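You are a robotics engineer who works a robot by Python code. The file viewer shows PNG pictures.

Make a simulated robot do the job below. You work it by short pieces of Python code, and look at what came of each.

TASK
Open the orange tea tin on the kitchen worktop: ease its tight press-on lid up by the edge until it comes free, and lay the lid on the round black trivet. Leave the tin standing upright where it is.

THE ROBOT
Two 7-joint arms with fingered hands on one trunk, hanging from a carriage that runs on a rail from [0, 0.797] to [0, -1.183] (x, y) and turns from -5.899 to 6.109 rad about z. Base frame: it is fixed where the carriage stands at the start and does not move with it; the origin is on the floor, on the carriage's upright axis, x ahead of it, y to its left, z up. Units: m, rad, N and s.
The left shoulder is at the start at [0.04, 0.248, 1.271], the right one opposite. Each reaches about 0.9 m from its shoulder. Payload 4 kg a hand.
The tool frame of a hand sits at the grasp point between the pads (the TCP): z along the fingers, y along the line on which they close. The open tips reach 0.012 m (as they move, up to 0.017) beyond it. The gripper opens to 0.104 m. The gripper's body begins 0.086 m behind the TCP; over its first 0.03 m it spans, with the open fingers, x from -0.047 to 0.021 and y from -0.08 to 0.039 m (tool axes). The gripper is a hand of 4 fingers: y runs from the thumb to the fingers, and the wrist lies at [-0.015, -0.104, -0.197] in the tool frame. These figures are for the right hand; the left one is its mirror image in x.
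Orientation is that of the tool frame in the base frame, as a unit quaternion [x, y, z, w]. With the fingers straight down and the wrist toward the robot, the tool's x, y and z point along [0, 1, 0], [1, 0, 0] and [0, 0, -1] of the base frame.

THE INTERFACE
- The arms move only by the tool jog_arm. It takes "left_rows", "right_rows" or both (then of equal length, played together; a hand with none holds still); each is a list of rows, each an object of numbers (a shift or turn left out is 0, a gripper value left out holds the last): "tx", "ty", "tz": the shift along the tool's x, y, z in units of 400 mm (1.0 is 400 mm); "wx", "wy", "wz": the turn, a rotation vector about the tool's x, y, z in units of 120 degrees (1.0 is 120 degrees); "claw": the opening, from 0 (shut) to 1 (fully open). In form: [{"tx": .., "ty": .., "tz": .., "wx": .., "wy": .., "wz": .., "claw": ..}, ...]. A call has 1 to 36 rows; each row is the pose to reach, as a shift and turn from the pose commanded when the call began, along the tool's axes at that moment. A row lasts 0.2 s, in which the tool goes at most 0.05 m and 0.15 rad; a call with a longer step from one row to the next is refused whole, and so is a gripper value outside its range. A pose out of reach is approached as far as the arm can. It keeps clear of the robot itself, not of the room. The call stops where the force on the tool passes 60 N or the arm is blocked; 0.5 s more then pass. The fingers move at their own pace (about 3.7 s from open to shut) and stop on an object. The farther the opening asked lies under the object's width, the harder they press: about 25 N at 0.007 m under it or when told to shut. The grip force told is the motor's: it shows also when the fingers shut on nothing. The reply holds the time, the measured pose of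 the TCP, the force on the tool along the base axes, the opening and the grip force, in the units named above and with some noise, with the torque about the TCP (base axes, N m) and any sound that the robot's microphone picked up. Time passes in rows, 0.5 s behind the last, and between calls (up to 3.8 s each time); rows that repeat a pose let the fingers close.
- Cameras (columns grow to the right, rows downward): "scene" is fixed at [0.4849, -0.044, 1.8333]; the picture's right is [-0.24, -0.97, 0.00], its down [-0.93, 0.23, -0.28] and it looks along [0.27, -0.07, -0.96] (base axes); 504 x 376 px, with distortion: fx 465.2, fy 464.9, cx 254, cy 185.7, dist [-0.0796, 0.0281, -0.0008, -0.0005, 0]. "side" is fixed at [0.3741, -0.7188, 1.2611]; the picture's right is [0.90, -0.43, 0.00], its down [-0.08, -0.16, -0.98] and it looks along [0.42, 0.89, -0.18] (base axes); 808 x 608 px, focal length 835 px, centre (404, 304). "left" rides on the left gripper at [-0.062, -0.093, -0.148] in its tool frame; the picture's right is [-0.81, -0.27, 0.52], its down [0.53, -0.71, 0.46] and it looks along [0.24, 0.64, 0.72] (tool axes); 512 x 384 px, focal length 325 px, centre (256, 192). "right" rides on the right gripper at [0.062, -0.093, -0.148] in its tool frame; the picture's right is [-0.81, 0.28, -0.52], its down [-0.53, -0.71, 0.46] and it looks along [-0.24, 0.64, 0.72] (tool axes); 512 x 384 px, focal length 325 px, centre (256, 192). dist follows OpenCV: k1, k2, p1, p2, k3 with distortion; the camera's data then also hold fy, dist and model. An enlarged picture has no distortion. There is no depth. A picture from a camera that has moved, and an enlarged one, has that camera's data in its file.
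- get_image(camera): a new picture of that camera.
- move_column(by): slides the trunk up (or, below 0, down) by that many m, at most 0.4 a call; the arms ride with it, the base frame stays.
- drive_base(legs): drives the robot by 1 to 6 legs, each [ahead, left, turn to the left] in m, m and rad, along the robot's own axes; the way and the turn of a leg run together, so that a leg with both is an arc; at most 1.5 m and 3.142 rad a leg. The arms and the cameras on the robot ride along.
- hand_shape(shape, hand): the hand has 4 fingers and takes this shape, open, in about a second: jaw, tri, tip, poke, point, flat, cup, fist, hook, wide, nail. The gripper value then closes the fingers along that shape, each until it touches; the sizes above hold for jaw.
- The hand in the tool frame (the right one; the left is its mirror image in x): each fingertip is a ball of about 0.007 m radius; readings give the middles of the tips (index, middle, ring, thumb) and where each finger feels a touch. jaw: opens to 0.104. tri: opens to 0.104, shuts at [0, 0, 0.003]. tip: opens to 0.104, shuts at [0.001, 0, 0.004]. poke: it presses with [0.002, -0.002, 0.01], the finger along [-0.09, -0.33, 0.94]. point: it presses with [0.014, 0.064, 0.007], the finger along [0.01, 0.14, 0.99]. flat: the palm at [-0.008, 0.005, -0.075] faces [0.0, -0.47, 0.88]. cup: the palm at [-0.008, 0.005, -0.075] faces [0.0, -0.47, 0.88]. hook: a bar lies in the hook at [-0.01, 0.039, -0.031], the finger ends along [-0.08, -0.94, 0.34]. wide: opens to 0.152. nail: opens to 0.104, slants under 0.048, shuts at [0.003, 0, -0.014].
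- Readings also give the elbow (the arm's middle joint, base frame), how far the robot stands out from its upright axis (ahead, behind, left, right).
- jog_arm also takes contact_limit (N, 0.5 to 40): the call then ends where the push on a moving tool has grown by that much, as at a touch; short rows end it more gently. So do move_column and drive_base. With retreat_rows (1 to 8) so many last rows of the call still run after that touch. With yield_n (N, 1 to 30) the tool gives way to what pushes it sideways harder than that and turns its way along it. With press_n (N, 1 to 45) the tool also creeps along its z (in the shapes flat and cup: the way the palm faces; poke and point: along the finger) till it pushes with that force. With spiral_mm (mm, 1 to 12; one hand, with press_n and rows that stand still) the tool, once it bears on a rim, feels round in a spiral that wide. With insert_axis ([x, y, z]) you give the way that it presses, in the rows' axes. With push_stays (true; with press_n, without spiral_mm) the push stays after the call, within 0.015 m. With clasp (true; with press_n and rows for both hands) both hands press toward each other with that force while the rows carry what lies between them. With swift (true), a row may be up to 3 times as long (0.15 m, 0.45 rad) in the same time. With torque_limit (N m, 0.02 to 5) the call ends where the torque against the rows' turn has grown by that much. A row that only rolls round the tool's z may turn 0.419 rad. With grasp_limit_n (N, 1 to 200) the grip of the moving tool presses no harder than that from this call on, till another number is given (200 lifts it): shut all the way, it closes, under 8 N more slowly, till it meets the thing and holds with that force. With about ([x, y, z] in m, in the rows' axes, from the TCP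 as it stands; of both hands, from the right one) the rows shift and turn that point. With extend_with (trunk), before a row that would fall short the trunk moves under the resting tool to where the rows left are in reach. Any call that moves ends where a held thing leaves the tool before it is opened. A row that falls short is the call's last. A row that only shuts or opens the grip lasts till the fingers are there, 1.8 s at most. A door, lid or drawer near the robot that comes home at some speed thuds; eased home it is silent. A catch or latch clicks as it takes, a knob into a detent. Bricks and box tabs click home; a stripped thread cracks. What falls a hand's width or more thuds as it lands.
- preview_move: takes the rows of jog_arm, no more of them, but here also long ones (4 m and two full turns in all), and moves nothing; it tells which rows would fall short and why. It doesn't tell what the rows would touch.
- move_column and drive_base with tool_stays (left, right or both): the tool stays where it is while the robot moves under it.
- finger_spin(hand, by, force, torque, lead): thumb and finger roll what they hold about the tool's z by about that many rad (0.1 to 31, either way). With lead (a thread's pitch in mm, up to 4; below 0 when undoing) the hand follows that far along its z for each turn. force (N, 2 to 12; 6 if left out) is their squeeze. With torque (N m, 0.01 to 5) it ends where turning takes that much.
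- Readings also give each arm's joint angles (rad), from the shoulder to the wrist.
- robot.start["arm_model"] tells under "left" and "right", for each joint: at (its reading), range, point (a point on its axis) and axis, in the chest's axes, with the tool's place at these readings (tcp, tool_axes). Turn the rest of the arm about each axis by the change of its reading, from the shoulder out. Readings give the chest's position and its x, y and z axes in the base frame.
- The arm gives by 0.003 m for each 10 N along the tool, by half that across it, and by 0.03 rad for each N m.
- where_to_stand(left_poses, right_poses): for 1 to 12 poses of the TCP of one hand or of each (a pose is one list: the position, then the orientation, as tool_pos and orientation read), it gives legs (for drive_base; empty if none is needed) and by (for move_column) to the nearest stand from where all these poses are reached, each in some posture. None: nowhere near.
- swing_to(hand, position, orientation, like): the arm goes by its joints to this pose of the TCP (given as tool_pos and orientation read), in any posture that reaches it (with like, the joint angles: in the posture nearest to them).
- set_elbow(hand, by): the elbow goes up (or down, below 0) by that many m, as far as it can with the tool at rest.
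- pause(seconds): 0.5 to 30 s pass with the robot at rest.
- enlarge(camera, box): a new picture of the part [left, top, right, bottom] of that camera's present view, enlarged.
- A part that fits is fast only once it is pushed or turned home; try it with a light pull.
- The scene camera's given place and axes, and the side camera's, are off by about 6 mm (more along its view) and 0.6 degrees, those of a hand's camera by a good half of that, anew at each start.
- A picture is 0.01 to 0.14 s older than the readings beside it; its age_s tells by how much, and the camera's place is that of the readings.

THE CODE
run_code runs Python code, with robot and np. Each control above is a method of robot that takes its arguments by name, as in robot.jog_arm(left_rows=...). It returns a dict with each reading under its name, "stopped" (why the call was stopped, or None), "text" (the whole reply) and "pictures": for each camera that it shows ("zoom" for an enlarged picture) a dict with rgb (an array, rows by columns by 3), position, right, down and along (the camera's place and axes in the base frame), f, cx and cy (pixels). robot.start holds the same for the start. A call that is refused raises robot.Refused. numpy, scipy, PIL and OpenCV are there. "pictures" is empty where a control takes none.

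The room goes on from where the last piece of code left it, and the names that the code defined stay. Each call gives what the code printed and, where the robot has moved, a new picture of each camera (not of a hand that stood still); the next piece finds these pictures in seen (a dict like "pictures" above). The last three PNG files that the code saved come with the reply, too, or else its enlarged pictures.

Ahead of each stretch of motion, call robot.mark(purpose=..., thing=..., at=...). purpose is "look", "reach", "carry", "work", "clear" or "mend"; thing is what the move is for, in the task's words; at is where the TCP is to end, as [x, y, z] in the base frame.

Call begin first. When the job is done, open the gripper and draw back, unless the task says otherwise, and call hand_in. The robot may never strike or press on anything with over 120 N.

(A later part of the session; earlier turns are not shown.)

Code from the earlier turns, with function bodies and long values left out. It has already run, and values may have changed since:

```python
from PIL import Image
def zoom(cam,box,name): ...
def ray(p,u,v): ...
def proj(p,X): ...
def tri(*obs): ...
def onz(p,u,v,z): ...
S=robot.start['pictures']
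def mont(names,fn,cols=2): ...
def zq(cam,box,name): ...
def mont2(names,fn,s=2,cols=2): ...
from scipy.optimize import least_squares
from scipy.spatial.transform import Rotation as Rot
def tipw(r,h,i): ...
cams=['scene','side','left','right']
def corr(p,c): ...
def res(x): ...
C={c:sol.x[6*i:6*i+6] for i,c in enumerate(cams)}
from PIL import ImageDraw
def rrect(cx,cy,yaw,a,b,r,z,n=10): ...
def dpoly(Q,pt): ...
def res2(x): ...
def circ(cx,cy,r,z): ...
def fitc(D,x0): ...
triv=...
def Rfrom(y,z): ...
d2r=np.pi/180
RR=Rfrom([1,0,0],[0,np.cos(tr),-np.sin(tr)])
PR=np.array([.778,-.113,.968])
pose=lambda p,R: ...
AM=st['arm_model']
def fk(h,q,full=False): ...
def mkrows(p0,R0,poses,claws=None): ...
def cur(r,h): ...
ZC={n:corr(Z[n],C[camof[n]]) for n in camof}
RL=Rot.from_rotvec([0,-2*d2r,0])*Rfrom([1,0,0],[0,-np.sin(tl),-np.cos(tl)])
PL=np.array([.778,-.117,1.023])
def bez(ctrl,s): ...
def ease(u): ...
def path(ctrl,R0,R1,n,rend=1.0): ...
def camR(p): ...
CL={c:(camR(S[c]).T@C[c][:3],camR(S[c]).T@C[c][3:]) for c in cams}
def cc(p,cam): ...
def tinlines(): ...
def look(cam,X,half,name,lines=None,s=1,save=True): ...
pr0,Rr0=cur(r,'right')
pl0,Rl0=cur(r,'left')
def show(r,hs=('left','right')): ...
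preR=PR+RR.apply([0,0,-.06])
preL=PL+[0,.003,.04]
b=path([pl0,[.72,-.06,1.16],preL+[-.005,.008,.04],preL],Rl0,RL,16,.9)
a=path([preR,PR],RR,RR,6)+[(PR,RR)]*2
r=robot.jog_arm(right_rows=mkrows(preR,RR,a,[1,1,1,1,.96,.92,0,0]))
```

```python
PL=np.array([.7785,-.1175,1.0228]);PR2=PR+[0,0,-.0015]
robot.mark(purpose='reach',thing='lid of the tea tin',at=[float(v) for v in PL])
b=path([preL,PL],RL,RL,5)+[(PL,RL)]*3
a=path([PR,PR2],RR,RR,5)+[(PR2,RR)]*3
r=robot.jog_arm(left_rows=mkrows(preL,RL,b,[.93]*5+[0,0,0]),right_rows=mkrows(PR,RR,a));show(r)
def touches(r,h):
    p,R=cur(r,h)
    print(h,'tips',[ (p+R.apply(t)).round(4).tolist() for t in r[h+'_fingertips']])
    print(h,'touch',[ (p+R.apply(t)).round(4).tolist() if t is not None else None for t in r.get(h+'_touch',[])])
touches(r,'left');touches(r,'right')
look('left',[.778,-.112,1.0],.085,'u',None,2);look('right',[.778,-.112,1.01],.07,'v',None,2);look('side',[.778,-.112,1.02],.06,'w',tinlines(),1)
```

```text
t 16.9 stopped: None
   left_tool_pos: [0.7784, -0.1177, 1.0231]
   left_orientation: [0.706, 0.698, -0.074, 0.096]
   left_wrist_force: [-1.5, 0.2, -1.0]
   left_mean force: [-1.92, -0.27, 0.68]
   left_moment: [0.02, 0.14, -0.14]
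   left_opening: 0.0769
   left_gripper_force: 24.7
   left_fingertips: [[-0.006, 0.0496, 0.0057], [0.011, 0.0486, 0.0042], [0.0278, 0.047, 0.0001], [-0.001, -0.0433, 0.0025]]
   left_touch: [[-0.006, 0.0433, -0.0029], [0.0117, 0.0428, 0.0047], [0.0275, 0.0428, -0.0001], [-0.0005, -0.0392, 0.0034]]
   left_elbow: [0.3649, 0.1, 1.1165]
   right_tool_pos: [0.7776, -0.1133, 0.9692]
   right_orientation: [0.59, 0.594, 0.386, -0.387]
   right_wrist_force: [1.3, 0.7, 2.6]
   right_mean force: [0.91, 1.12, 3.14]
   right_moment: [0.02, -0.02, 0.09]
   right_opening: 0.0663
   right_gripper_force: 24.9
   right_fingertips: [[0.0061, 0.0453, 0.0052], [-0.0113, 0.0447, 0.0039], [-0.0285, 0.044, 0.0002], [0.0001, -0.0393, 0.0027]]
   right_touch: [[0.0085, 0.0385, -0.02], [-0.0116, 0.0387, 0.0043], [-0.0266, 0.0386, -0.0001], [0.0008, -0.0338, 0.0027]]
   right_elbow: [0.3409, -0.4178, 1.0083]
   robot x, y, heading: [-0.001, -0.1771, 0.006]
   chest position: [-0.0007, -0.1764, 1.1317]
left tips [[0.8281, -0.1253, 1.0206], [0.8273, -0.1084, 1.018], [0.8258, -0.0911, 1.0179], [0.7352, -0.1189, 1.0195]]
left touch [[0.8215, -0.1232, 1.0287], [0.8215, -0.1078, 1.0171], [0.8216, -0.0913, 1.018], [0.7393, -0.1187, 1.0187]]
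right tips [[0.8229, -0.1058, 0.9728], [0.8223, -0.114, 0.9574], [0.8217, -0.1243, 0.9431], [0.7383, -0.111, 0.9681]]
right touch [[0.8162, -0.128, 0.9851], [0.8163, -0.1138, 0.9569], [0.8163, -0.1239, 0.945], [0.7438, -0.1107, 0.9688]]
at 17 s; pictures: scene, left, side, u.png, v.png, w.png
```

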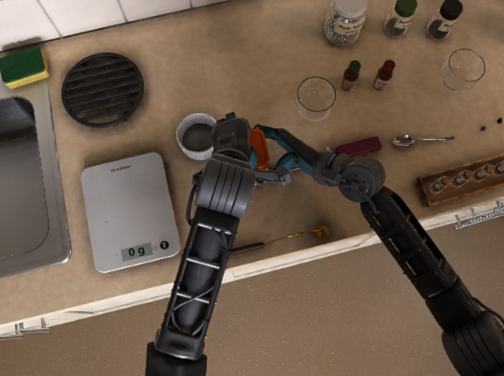

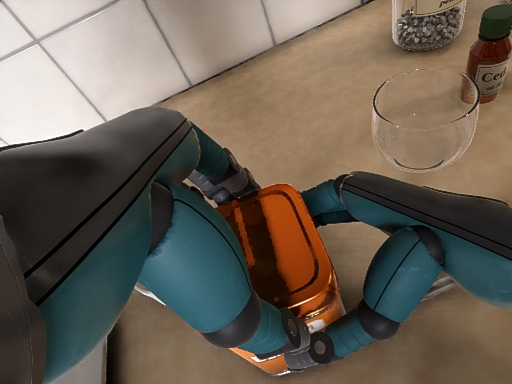

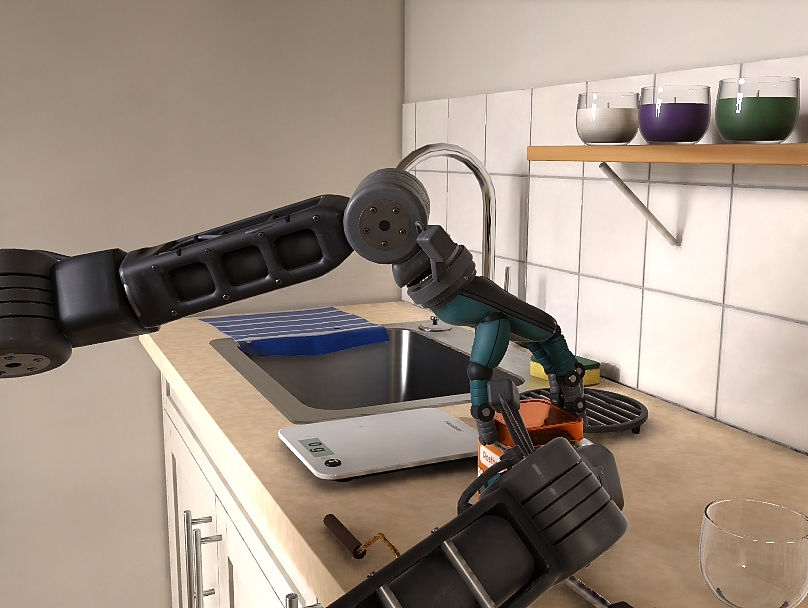

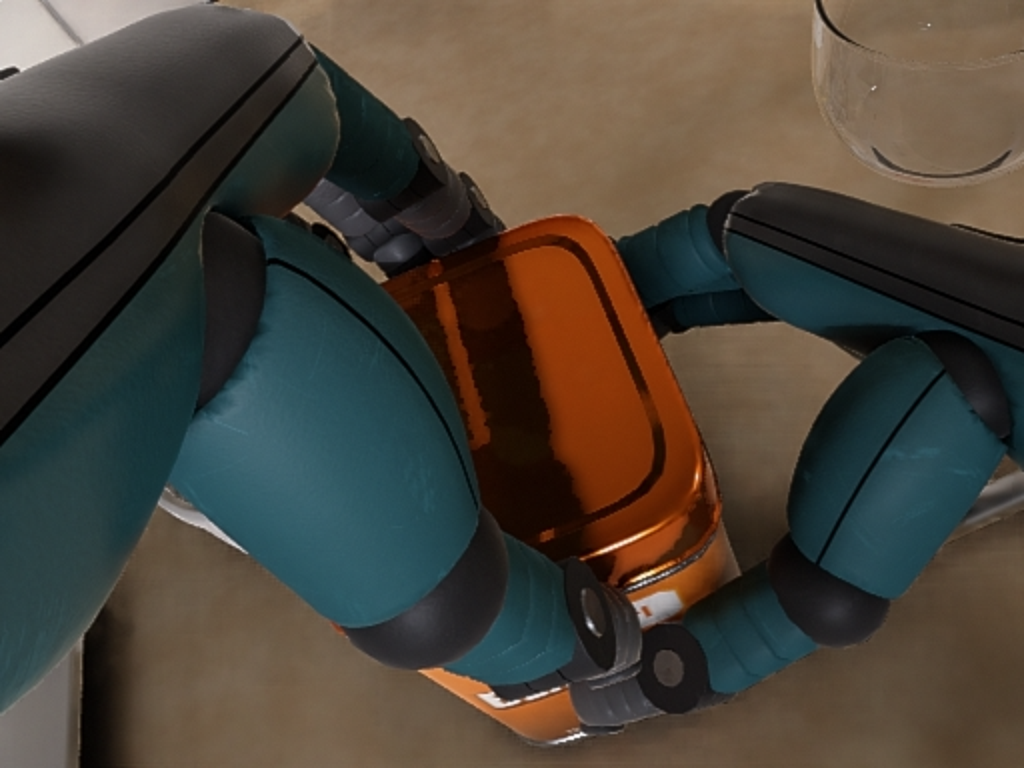

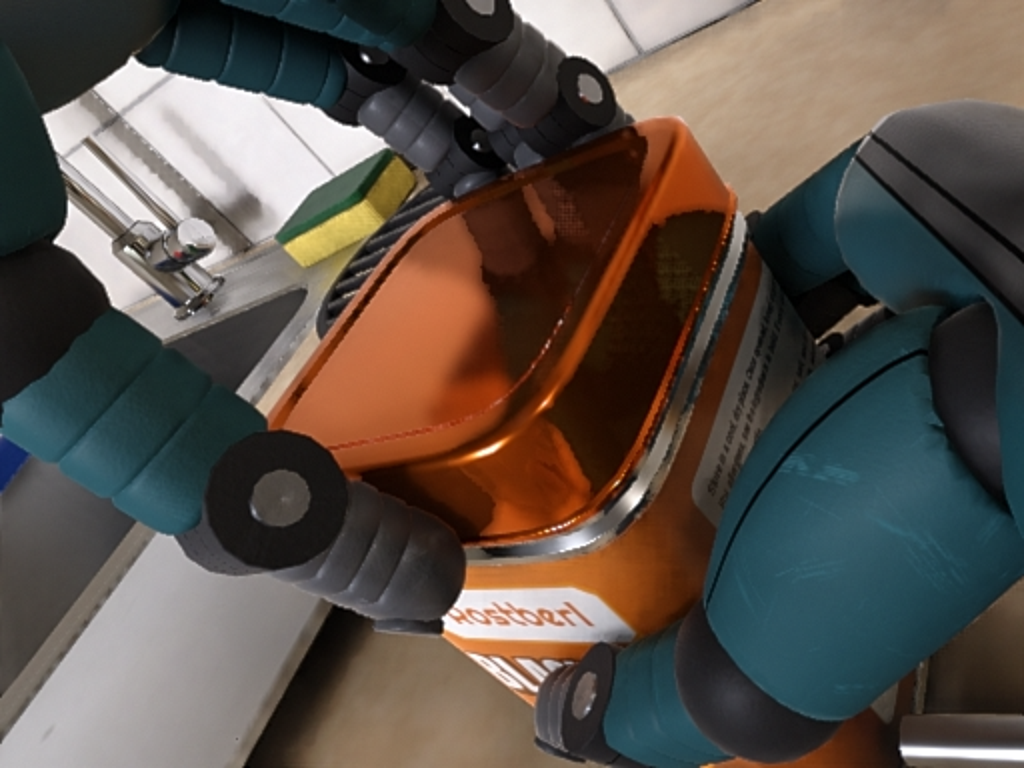

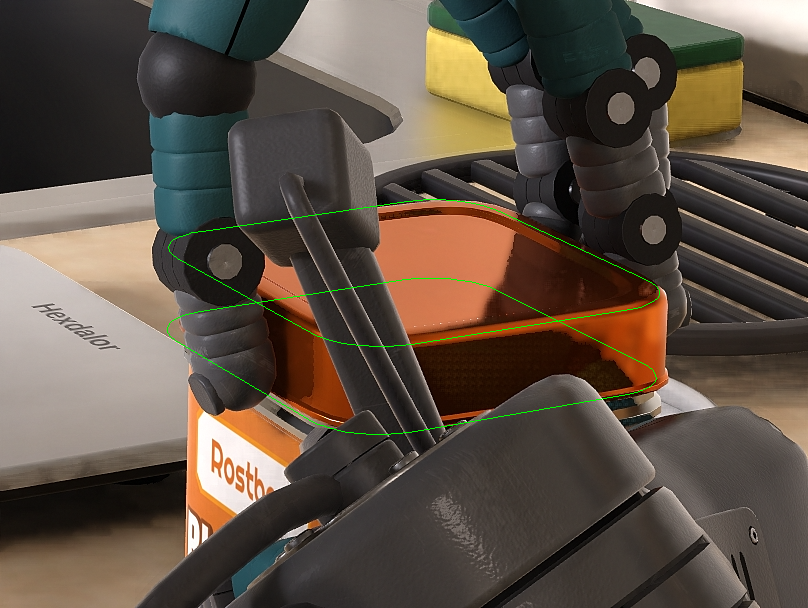

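```python
PIV=np.array([.741,-.1124,1.02])
def pry(deg,lift):
    Q=Rot.from_rotvec([0,-deg*d2r,0]);return PIV+Q.apply(PL-PIV)+[0,0,lift],Q*RL
b=[pry(6*s,.004*s) for s in np.linspace(.1,1,10)]
robot.mark(purpose='work',thing='lid of the tea tin',at=[float(v) for v in b[-1][0]])
r=robot.jog_arm(left_rows=mkrows(PL,RL,b),contact_limit=35);show(r)
cmdL=b[-1];print(cmdL[0])
touches(r,'left');touches(r,'right')
look('right',[.778,-.112,1.0],.08,'v',None,2);look('side',[.778,-.112,1.02],.06,'w',tinlines(),1)
```

```text
t 19.2 stopped: None
   left_tool_pos: [0.7788, -0.1174, 1.0304]
   left_orientation: [0.707, 0.693, -0.039, 0.136]
   left_wrist_force: [-3.2, 0.4, -0.2]
   left_moment: [0.0, 0.0, 0.0]
   left_opening: 0.076
   left_gripper_force: 24.8
   left_fingertips: [[-0.006, 0.0496, 0.0057], [0.011, 0.0486, 0.0042], [0.0274, 0.0474, -0.0002], [0.0003, -0.0427, 0.0026]]
   left_touch: [[-0.0054, 0.0431, -0.0028], [0.0106, 0.0432, 0.0039], [0.0259, 0.0426, 0.0016], [-0.0017, -0.0378, 0.0032]]
   left_elbow: [0.3607, 0.1229, 1.1013]
   right_tool_pos: [0.7775, -0.1139, 0.9699]
   right_orientation: [0.592, 0.592, 0.387, -0.387]
   right_wrist_force: [1.8, -0.1, 3.2]
   right_moment: [-0.04, 0.14, 0.04]
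   right_opening: 0.0663
   right_gripper_force: 24.8
   right_fingertips: [[0.0055, 0.046, 0.0064], [-0.0113, 0.0447, 0.0039], [-0.027, 0.0442, 0.0021], [-0.0003, -0.038, 0.0031]]
   right_touch: [[0.0081, 0.0388, -0.0197], [-0.0111, 0.0389, 0.0043], [-0.0267, 0.0397, 0.0009], [-0.0001, -0.0334, 0.003]]
   right_elbow: [0.3409, -0.4178, 1.0083]
   robot x, y, heading: [-0.001, -0.1771, 0.006]
   chest position: [-0.0007, -0.1765, 1.1318]
   heard: pop
[ 0.778  -0.1175  1.0307]
left tips [[0.8285, -0.1247, 1.0332], [0.8279, -0.1079, 1.0304], [0.8267, -0.0909, 1.0305], [0.7369, -0.1176, 1.0219]]
left touch [[0.8209, -0.1221, 1.0404], [0.8225, -0.1082, 1.03], [0.8222, -0.0928, 1.0284], [0.7417, -0.1197, 1.0225]]
right tips [[0.8235, -0.1058, 0.9724], [0.8222, -0.1149, 0.958], [0.8217, -0.1228, 0.9443], [0.7395, -0.1112, 0.9684]]
right touch [[0.8163, -0.1287, 0.9852], [0.8164, -0.1144, 0.958], [0.8172, -0.1238, 0.9451], [0.7441, -0.1112, 0.9686]]
at 19 s; pictures: scene, left, side, v.png, w.png
```

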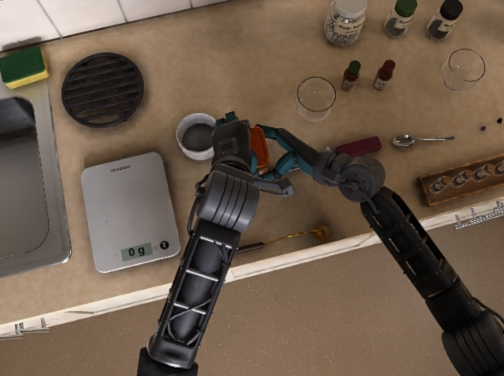

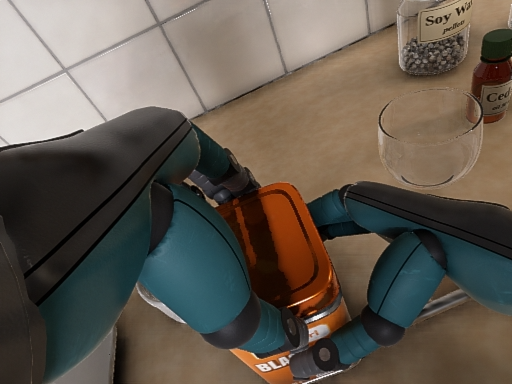

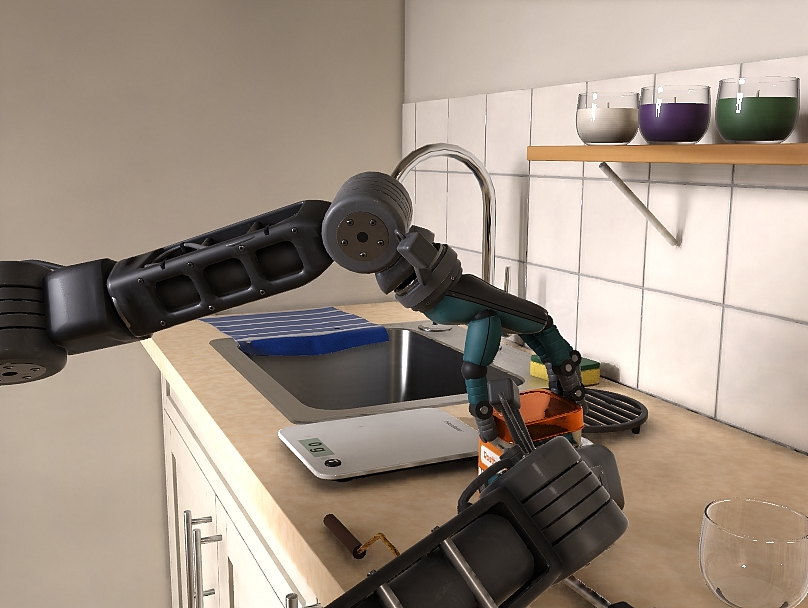

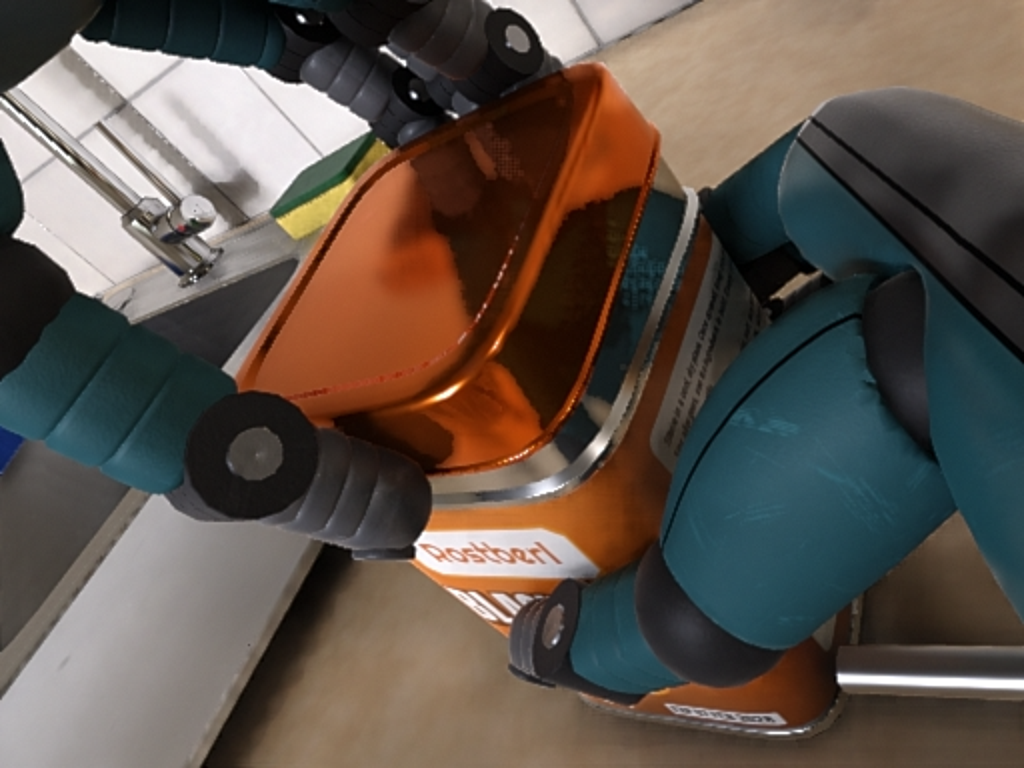

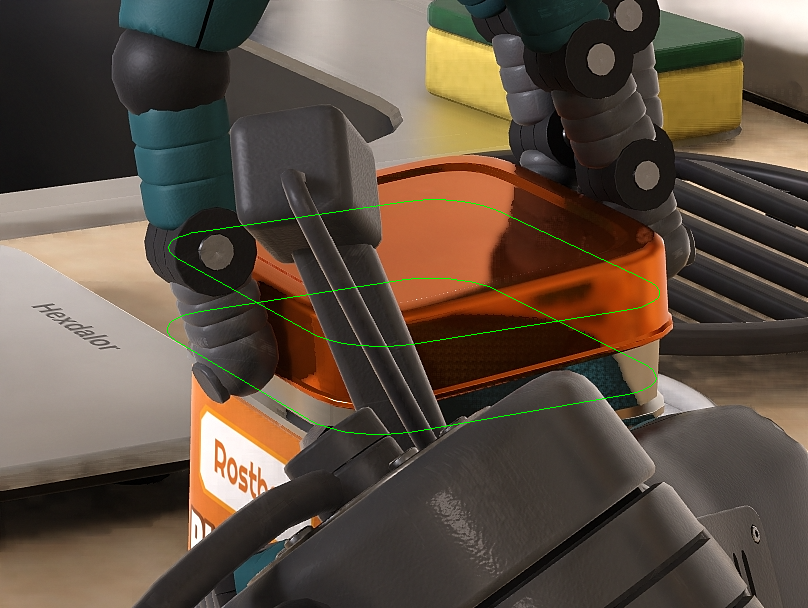

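```python
b=[]
for dg,lf in[(6,.007),(5.8,.011),(5.5,.016),(5,.022),(4.5,.03),(4,.04),(3.5,.05),(3,.056)]:
    p,R=pry(dg,lf);b.append((p+[-.0005,0,0],R))
robot.mark(purpose='work',thing='lid of the tea tin',at=[float(v) for v in b[-1][0]])
r=robot.jog_arm(left_rows=mkrows(*cmdL,b),contact_limit=20);show(r)
cmdL=b[-1];print(cmdL[0])
touches(r,'left');touches(r,'right')
look('right',[.778,-.112,1.02],.1,'v',None,2);look('side',[.778,-.112,1.04],.07,'w',tinlines(),1);look('left',[.778,-.112,1.04],.085,'u',None,2)
```

```text
t 21.7 stopped: None
   left_tool_pos: [0.7787, -0.1171, 1.0795]
   left_orientation: [0.706, 0.697, -0.054, 0.117]
   left_wrist_force: [0.0, 0.8, -0.9]
   left_moment: [-0.01, 0.0, 0.0]
   left_opening: 0.0759
   left_gripper_force: 24.8
   left_fingertips: [[-0.006, 0.0496, 0.0057], [0.011, 0.0486, 0.0042], [0.0274, 0.0474, -0.0002], [0.0003, -0.0427, 0.0026]]
   left_touch: [[-0.0069, 0.0439, -0.0034], [0.0111, 0.0438, 0.0043], [0.0255, 0.0431, 0.001], [-0.0006, -0.0384, 0.003]]
   left_elbow: [0.3657, 0.1014, 1.1367]
   right_tool_pos: [0.7775, -0.1138, 0.9699]
   right_orientation: [0.591, 0.592, 0.387, -0.388]
   right_wrist_force: [-1.0, -0.2, 3.1]
   right_moment: [-0.01, 0.11, 0.02]
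   right_opening: 0.0663
   right_gripper_force: 24.9
   right_fingertips: [[0.0055, 0.046, 0.0064], [-0.0113, 0.0447, 0.0039], [-0.0282, 0.044, -0.0009], [-0.0003, -0.038, 0.0031]]
   right_touch: [[0.0079, 0.0392, -0.0202], [-0.011, 0.0395, 0.0039], [-0.0271, 0.0383, 0.0011], [0.0, -0.0344, 0.0032]]
   right_elbow: [0.3409, -0.4178, 1.0083]
   robot x, y, heading: [-0.001, -0.1771, 0.006]
   chest position: [-0.0006, -0.1765, 1.1317]
[ 0.7778 -0.1175  1.0808]
left tips [[0.8285, -0.1244, 1.0799], [0.8277, -0.1075, 1.0772], [0.8265, -0.0905, 1.0774], [0.7364, -0.1174, 1.0731]]
left touch [[0.822, -0.1231, 1.0884], [0.823, -0.1074, 1.0766], [0.8223, -0.0927, 1.0763], [0.7407, -0.1183, 1.0733]]
right tips [[0.8235, -0.1056, 0.9724], [0.8222, -0.1147, 0.958], [0.8215, -0.1258, 0.9444], [0.7395, -0.1112, 0.9684]]
right touch [[0.8167, -0.1291, 0.9852], [0.817, -0.1145, 0.9582], [0.8158, -0.1235, 0.9446], [0.7431, -0.1109, 0.9686]]
at 22 s; pictures: scene, left, side, v.png, w.png, u.png
```

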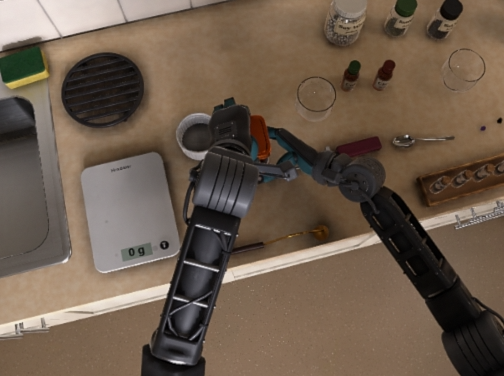

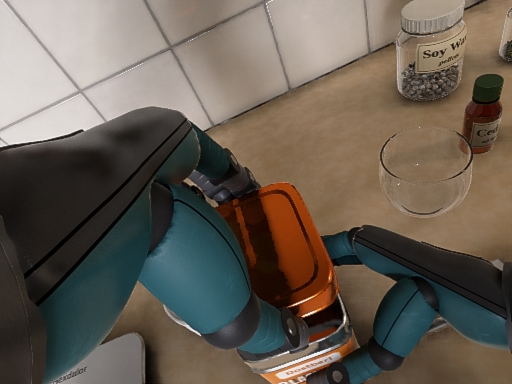

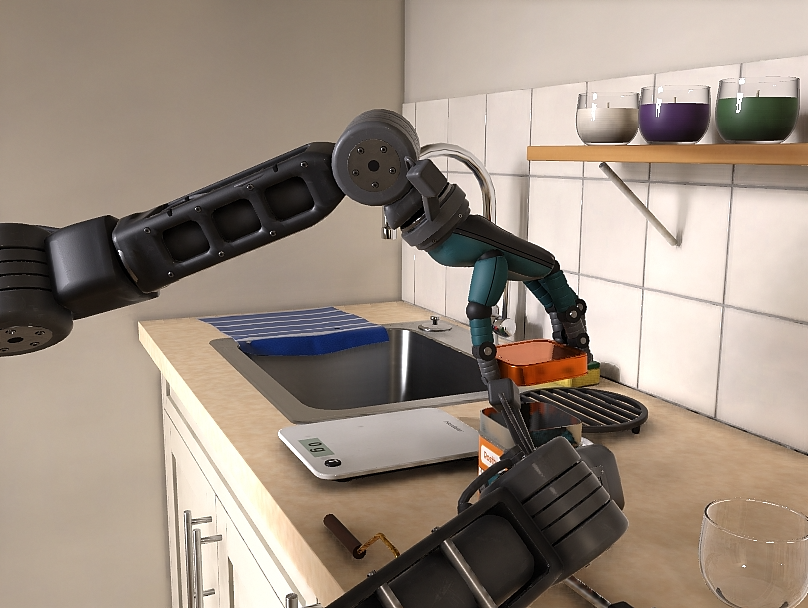

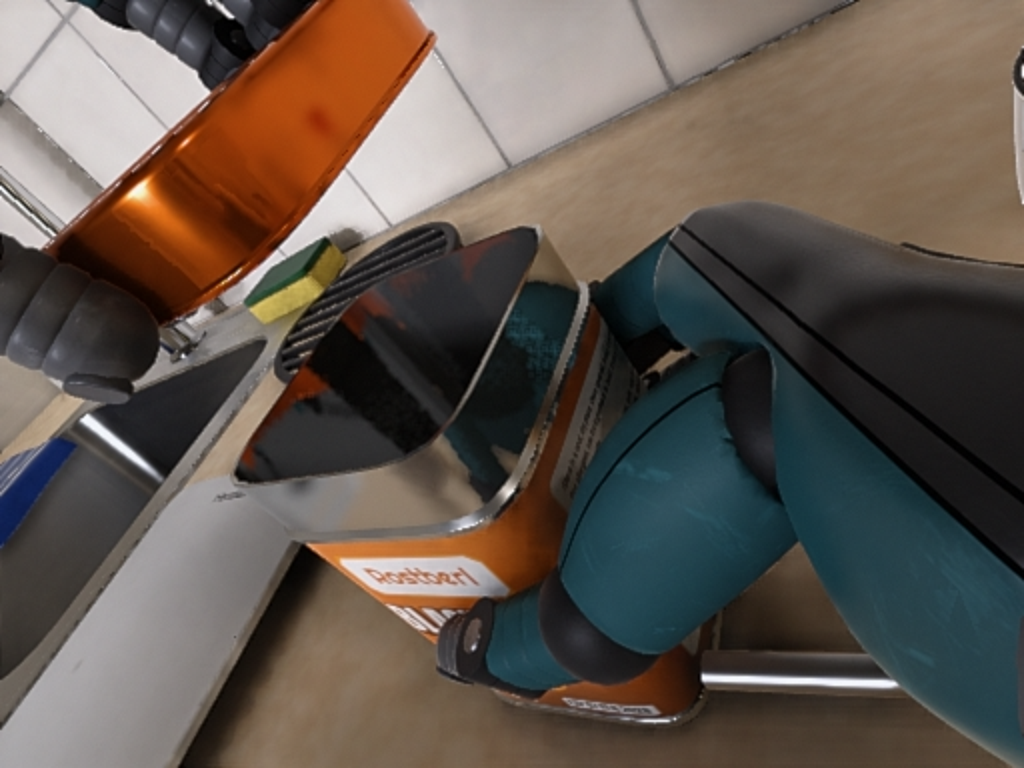

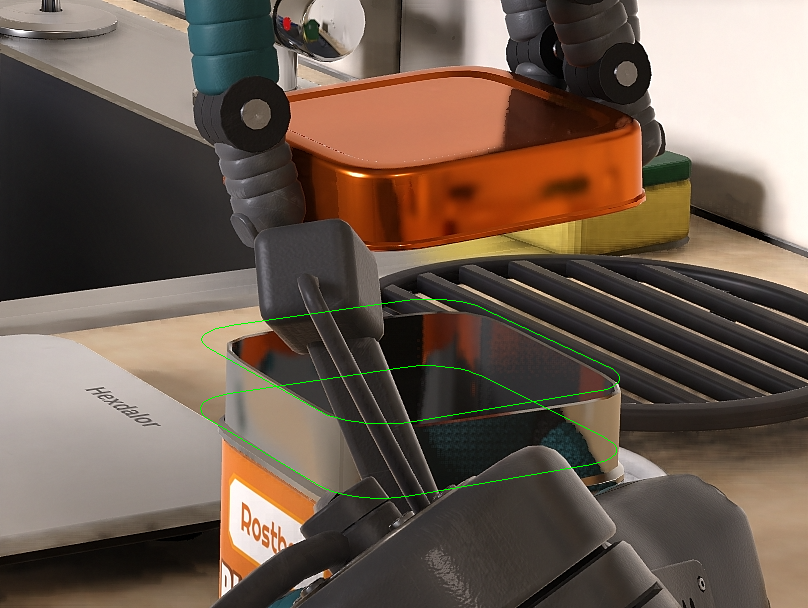

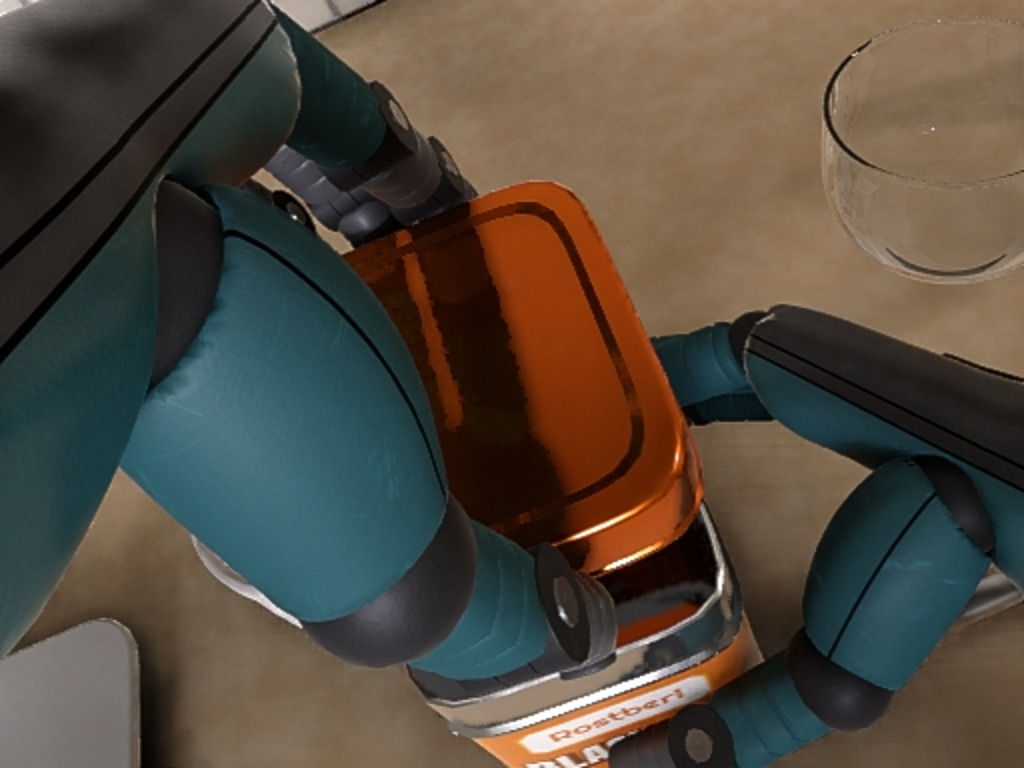

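```python
endR=np.array([.62,-.27,1.07]);midR=PR2+RR.apply([0,0,-.045])
a=[(PR2,RR)]+[(PR2+RR.apply([0,0,-d]),RR) for d in(.006,.016,.03,.045)]
ctrl=[midR,midR+RR.apply([0,0,-.065]),[.71,-.255,1.055],endR]
a+=[(bez(ctrl,s),RR) for s in(.09,.19,.3,.42,.55,.68,.8,.9,.97,1)]
for p,R in a: print(p,p+R.apply([.006,.052,.011]))
rows=mkrows(PR2,RR,a,[1]*len(a))
pv=robot.preview_move(right_rows=rows)['text'];print(pv)
if pv.startswith('every'):
    robot.mark(purpose='clear',thing='orange tea tin',at=[float(v) for v in endR])
    r=robot.jog_arm(right_rows=rows);show(r)
    look('side',[.778,-.112,1.0],.11,'w',tinlines(),1)
```

```text
[ 0.778  -0.113   0.9665] [ 0.83   -0.1005  0.9675]
[ 0.778  -0.1185  0.9689] [ 0.83   -0.106   0.9699]
[ 0.778  -0.1276  0.973 ] [ 0.83   -0.1151  0.974 ]
[ 0.778  -0.1404  0.9787] [ 0.83   -0.1279  0.9797]
[ 0.778  -0.1541  0.9848] [ 0.83   -0.1416  0.9858]
[ 0.7764 -0.1697  0.9923] [ 0.8284 -0.1572  0.9933]
[ 0.771  -0.186   1.0014] [ 0.823  -0.1735  1.0024]
[ 0.7609 -0.2025  1.012 ] [ 0.8129 -0.19    1.013 ]
[ 0.7454 -0.2188  1.0239] [ 0.7974 -0.2063  1.0249]
[ 0.7239 -0.2344  1.0365] [ 0.7759 -0.2219  1.0375]
[ 0.6981 -0.2477  1.0483] [ 0.7501 -0.2352  1.0493]
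[ 0.671  -0.2579  1.0579] [ 0.723  -0.2454  1.0589]
[ 0.6463 -0.2647  1.0647] [ 0.6983 -0.2522  1.0657]
[ 0.628  -0.2686  1.0686] [ 0.68   -0.2561  1.0696]
[ 0.62 -0.27  1.07] [ 0.672  -0.2575  1.071 ]
every row is in reach
right fingertips at the last pose, as now bent (base frame): [[0.666, -0.262, 1.073], [0.664, -0.271, 1.058], [0.664, -0.281, 1.045], [0.581, -0.267, 1.069]]
t 26.5 stopped: None
   left_tool_pos: [0.7771, -0.1173, 1.0793]
   left_orientation: [0.706, 0.696, -0.054, 0.118]
   left_wrist_force: [0.0, 0.2, -0.1]
   left_moment: [-0.01, 0.01, -0.04]
   left_opening: 0.0756
   left_gripper_force: 25.0
   left_fingertips: [[-0.0057, 0.0494, 0.0046], [0.0114, 0.0483, 0.004], [0.0266, 0.0482, 0.0003], [-0.0009, -0.0427, 0.0029]]
   left_touch: [[-0.0056, 0.0441, -0.0029], [0.0114, 0.0433, 0.0043], [0.026, 0.0443, 0.001], [-0.0008, -0.0378, 0.0036]]
   left_elbow: [0.366, 0.0995, 1.1376]
   right_tool_pos: [0.6196, -0.27, 1.0712]
   right_orientation: [0.592, 0.593, 0.387, -0.386]
   right_wrist_force: [-0.8, -0.3, -0.6]
   right_moment: [-0.01, 0.0, -0.01]
   right_opening: 0.0936
   right_gripper_force: 0.0
   right_fingertips: [[0.0063, 0.0585, 0.0021], [-0.0114, 0.0593, 0.0044], [-0.0273, 0.0606, 0.0002], [0.001, -0.0593, 0.0011]]
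   right_elbow: [0.249, -0.6028, 0.9535]
   robot x, y, heading: [-0.001, -0.1771, 0.006]
   chest position: [-0.0008, -0.1765, 1.1317]
at 28 s; pictures: scene, right, side, w.png
```

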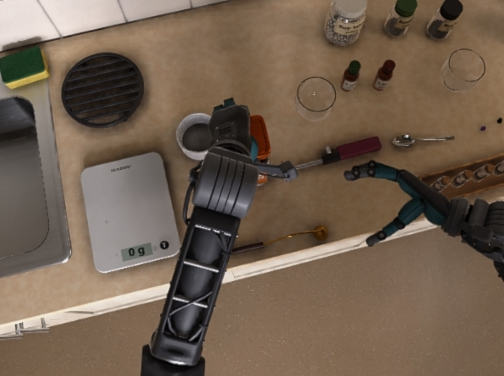

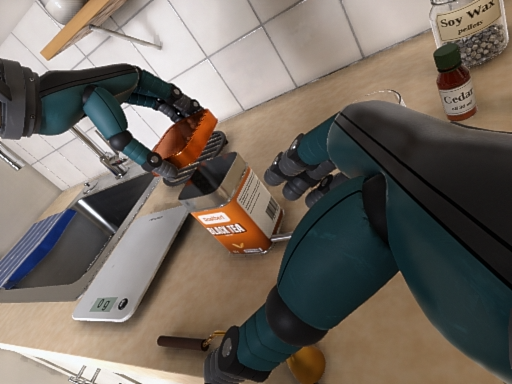

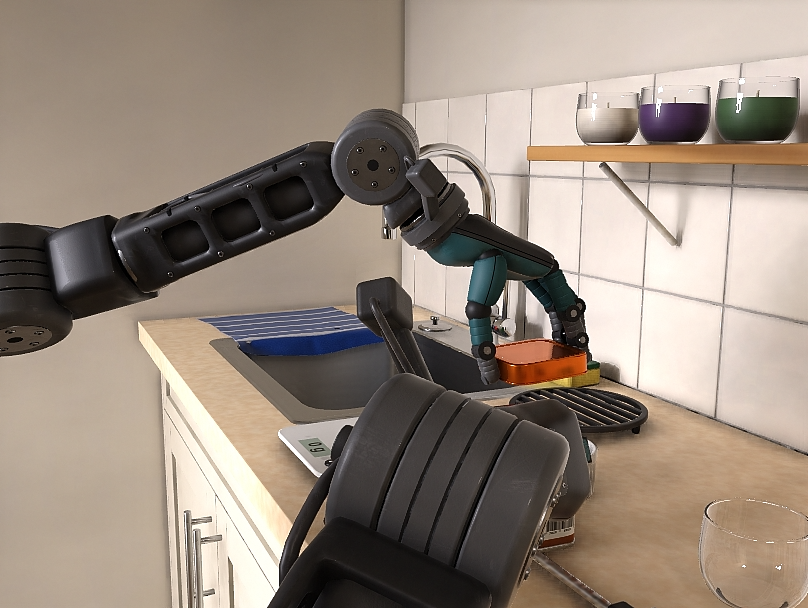

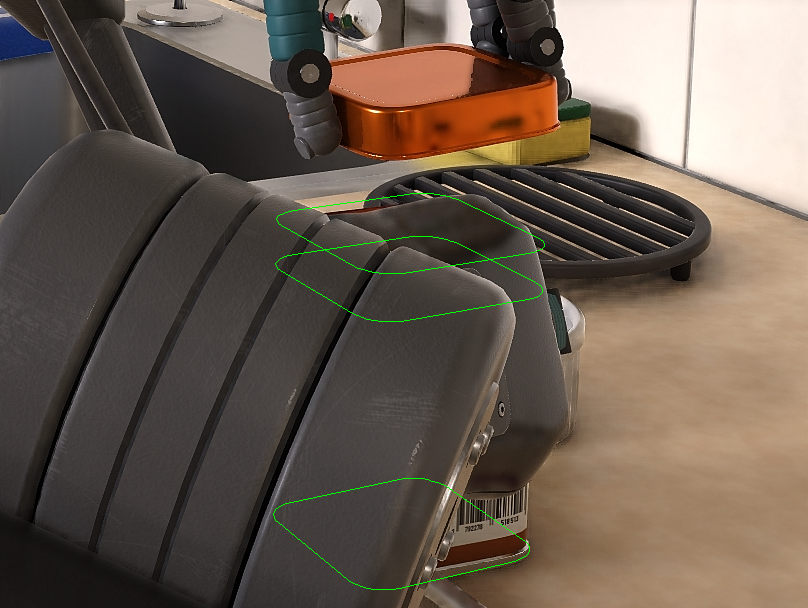

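```python
def ik(h,p,R,base,q0):
    y0,th,zc=base;B=Rot.from_rotvec([0,0,th]);pc=B.inv().apply(np.array(p)-[0,y0,zc]);Rc=(B.inv()*R).as_matrix()
    lo,hi=np.array(AM[h]['range']).T
    def f(q):
        P,T=fk(h,q);return np.r_[(P-pc)*100,Rot.from_matrix(T@Rc.T).as_rotvec()*20,(q-q0)*.1]
    s=least_squares(f,np.clip(q0,lo+1e-3,hi-1e-3),bounds=(lo,hi));P,T,pts=fk(h,s.x,True)
    return s.x,np.linalg.norm(P-pc),B.apply(pts[3])+[0,y0,zc],np.linalg.norm(pts[5]-pts[1])
q=np.array(r['left_joint angles'])
TH=-1.15;Y1=.13
for s in np.linspace(0,1,6):
    q,e,el,d=ik('left',*cmdL,(-.177+s*(Y1+.177),s*TH,1.1317),q);print(q.round(2),round(e,4),el,round(d,3))
RP=Rot.from_rotvec([0,0,22*d2r])*Rot.from_rotvec([0,-.5*d2r,0])*RL;PP=np.array([1.02,.14,.942])
for p,R in path([cmdL[0],[.9,.02,1.08],PP+[-.01,-.01,.06],PP],cmdL[1],RP,8):
    q,e,el,d=ik('left',p,R,(Y1,TH,1.1317),q);print(p,q.round(2),round(e,4),el,round(d,3))
look('right',[.78,-.112,.98],.11,'v',tinlines()+[circ(*triv)],2)
```

```text
[ 1.54  0.17 -1.    0.84  0.93 -1.22  0.64] 0.0 [0.3645 0.1001 1.1378] 0.643
[ 1.46  0.45 -0.98  1.15  0.85 -1.34  0.85] 0.0 [0.418  0.1614 1.1163] 0.601
[ 1.41  0.69 -0.94  1.35  0.82 -1.44  1.01] 0.0 [0.4672 0.1995 1.1056] 0.566
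[ 1.35  0.92 -0.9   1.5   0.81 -1.52  1.12] 0.0 [0.5094 0.2245 1.1026] 0.536
[ 1.29  1.16 -0.86  1.6   0.83 -1.55  1.23] 0.0 [0.5421 0.2427 1.1089] 0.514
[ 1.23  1.43 -0.86  1.67  0.89 -1.54  1.32] 0.0 [0.5626 0.2583 1.1276] 0.5
[ 0.8083 -0.0835  1.079 ] [ 1.22  1.5  -0.86  1.62  0.93 -1.48  1.28] 0.0 [0.5577 0.2795 1.1342] 0.511
[ 0.85   -0.0377  1.0715] [ 1.2   1.57 -0.88  1.54  0.98 -1.39  1.22] 0.0 [0.5509 0.3012 1.1415] 0.529
[0.8965 0.0122 1.0562] [ 1.18  1.62 -0.92  1.41  1.02 -1.29  1.15] 0.0 [0.5458 0.3145 1.146 ] 0.556
[0.941  0.0591 1.0336] [ 1.15  1.63 -0.95  1.24  1.05 -1.18  1.08] 0.0 [0.5453 0.3157 1.1454] 0.586
[0.9774 0.0968 1.0067] [ 1.13  1.59 -0.97  1.07  1.08 -1.1   1.02] 0.0 [0.5491 0.3063 1.1398] 0.613
[1.0023 0.1221 0.98  ] [ 1.12  1.54 -0.99  0.91  1.08 -1.04  0.99] 0.0 [0.5541 0.2918 1.1317] 0.634
[1.0154 0.1354 0.9574] [ 1.1   1.5  -1.    0.81  1.08 -1.    0.98] 0.0 [0.5577 0.279  1.1242] 0.646
[1.02  0.14  0.942] [ 1.09  1.47 -1.01  0.76  1.08 -0.98  1.01] 0.0 [0.5593 0.2721 1.1195] 0.651
at 31 s; pictures: v.png
```

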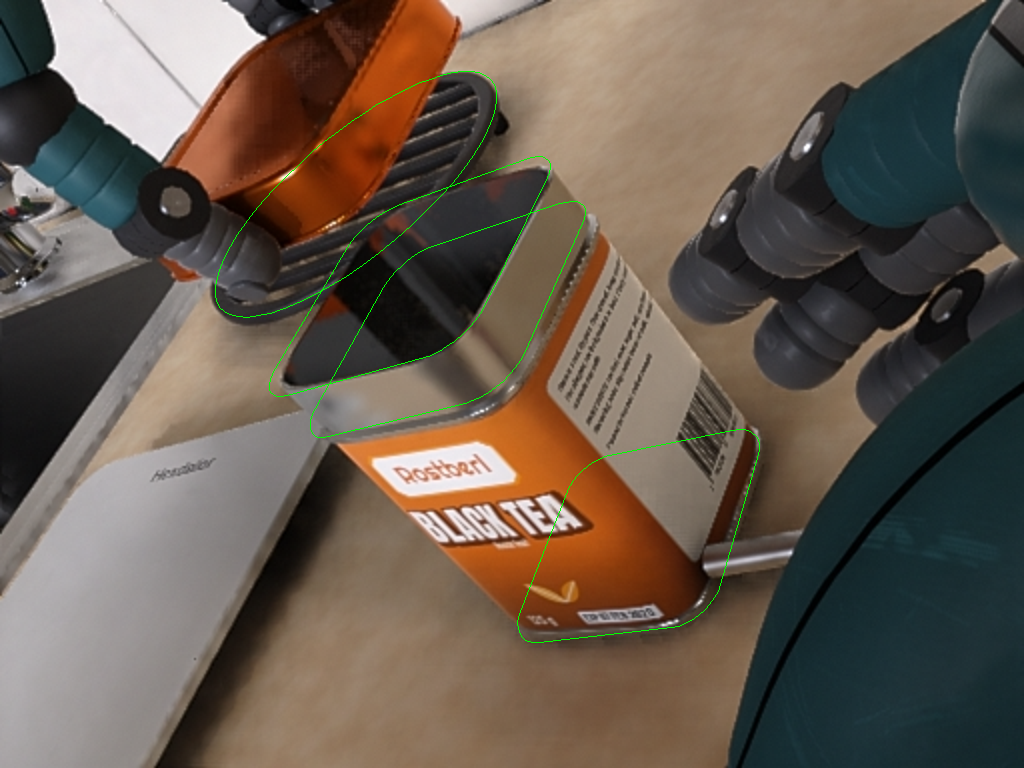

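```python
robot.mark(purpose='carry',thing='lid of the tea tin',at=[float(v) for v in PP])
r=robot.drive_base(legs=[[0,.33,-1.15]],tool_stays='left');print(r['text'])
```

```text
clock: 40.8
left_tool_pos: [0.7771, -0.1168, 1.0792]
left_orientation: [0.703, 0.699, -0.056, 0.118]
left_wrist_force: [0.5, 0.3, 0.2]
left_moment: [0.04, -0.04, 0.02]
left_opening: 0.0741
left_gripper_force: 25.0
left_shape: jaw
left_fingertips: [[-0.0057, 0.0494, 0.0046], [0.0114, 0.0483, 0.004], [0.0266, 0.0482, 0.0003], [0.0, -0.0419, 0.0035]]
left_touch: [[-0.0056, 0.0441, -0.0028], [0.0103, 0.0438, 0.004], [0.0259, 0.0444, 0.0009], [-0.0005, -0.0375, 0.0036]]
left_joint angles: [1.175, 1.581, -0.838, 1.751, 0.986, -1.477, 1.326]
left_elbow: [0.5474, 0.2609, 1.1433]
right_tool_pos: [0.1668, -0.5178, 1.0702]
right_orientation: [0.82, 0.175, 0.534, -0.113]
right_wrist_force: [-0.8, 0.5, 0.4]
right_moment: [-0.01, -0.02, 0.04]
right_opening: 0.0936
right_gripper_force: 0.0
right_shape: jaw
right_fingertips: [[0.0063, 0.0585, 0.0021], [-0.0114, 0.0593, 0.0044], [-0.0273, 0.0606, 0.0002], [0.001, -0.0593, 0.0011]]
right_joint angles: [0.77, 0.614, -0.438, 1.77, -1.85, 0.967, -2.135]
right_elbow: [-0.286, -0.3127, 0.9552]
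trunk travel left (down, up): [-0.412, 0.351]
robot x, y, heading: [-0.0048, 0.0876, -1.15]
stands out: [0.696, 0.094, 0.703, 0.506]
chest position: [-0.0017, 0.0856, 1.1305]
chest axes: [[0.4089, -0.9126, 0.0], [0.9126, 0.4089, -0.0004], [0.0003, 0.0001, 1.0]]
cut short: leg 1
at 41 s; pictures: scene, right, side
```

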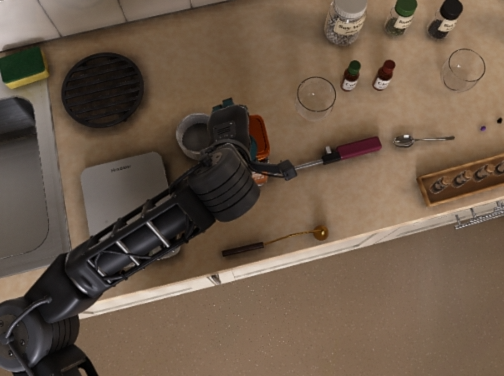

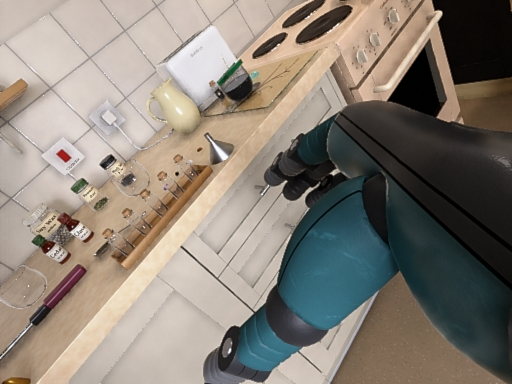

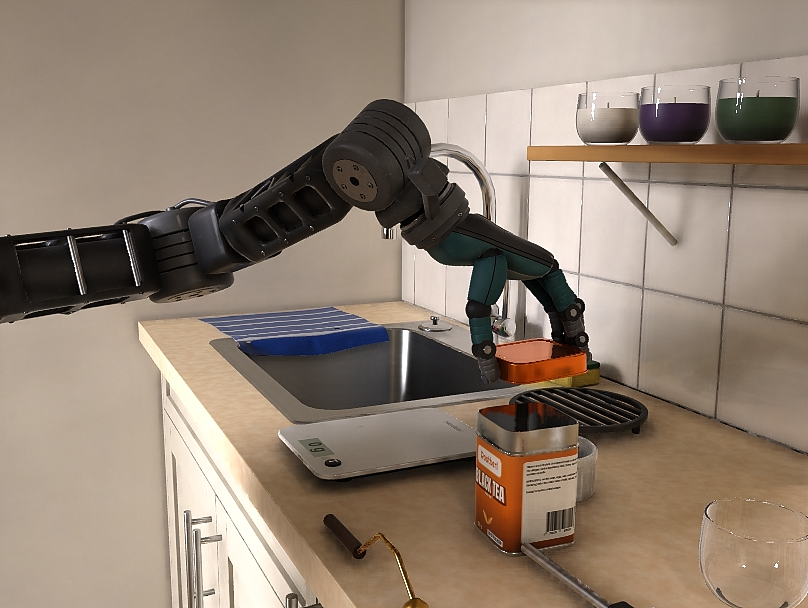

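```python
Pg=np.array([0.7784,-0.1177,1.0231])
LIDT=[RL.inv().apply(rrect(.7808,-.1124,0,.0381,.0384,.0135,z)-Pg) for z in(1.028,1.011)]
def lidlines(p,R): return [p+R.apply(L) for L in LIDT]
p0,R0=cur(r,'left')
look('side',p0,.05,'w',lidlines(p0,R0),1);look('left',p0,.07,'u',lidlines(p0,R0),2)
PP=np.array([1.023,.141,.942]);preP=PP+[0,0,.018]
b=path([p0,[.89,.01,1.085],preP+[-.015,-.015,.07],preP],R0,RP,14,.9)
print([round(np.linalg.norm(x[0]-y[0]),3) for x,y in zip(b[:-1],b[1:])])
print(robot.preview_move(left_rows=mkrows(p0,R0,b+[(PP-[0,0,.006],RP)]))['text'])
print(ik('left',PP,RP,(.0856,-1.15,1.1305),np.array(r['left_joint angles'])))
print([round(np.linalg.norm(p+R.apply([.015,-.104,-.197])-[.241,.1506,1.1305]),3) for p,R in b])
```

```text
[np.float64(0.028), np.float64(0.033), np.float64(0.037), np.float64(0.039), np.float64(0.039), np.float64(0.038), np.float64(0.035), np.float64(0.031), np.float64(0.027), np.float64(0.022), np.float64(0.017), np.float64(0.013), np.float64(0.01)]
every row is in reach
left fingertips at the last pose, as now bent (base frame): [[1.074, 0.153, 0.936], [1.067, 0.168, 0.933], [1.06, 0.183, 0.932], [0.987, 0.125, 0.932]]
(array([ 0.9959,  1.54  , -0.9772,  0.7414,  1.188 , -0.9251,  0.9283]), np.float64(1.1484567274515462e-05), array([0.5542, 0.2469, 1.1256]), np.float64(0.6523802177411349))
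[np.float64(0.487), np.float64(0.496), np.float64(0.509), np.float64(0.524), np.float64(0.542), np.float64(0.561), np.float64(0.581), np.float64(0.6), np.float64(0.616), np.float64(0.63), np.float64(0.641), np.float64(0.648), np.float64(0.653), np.float64(0.655)]
at 46 s; pictures: scene, side, w.png, u.png
```

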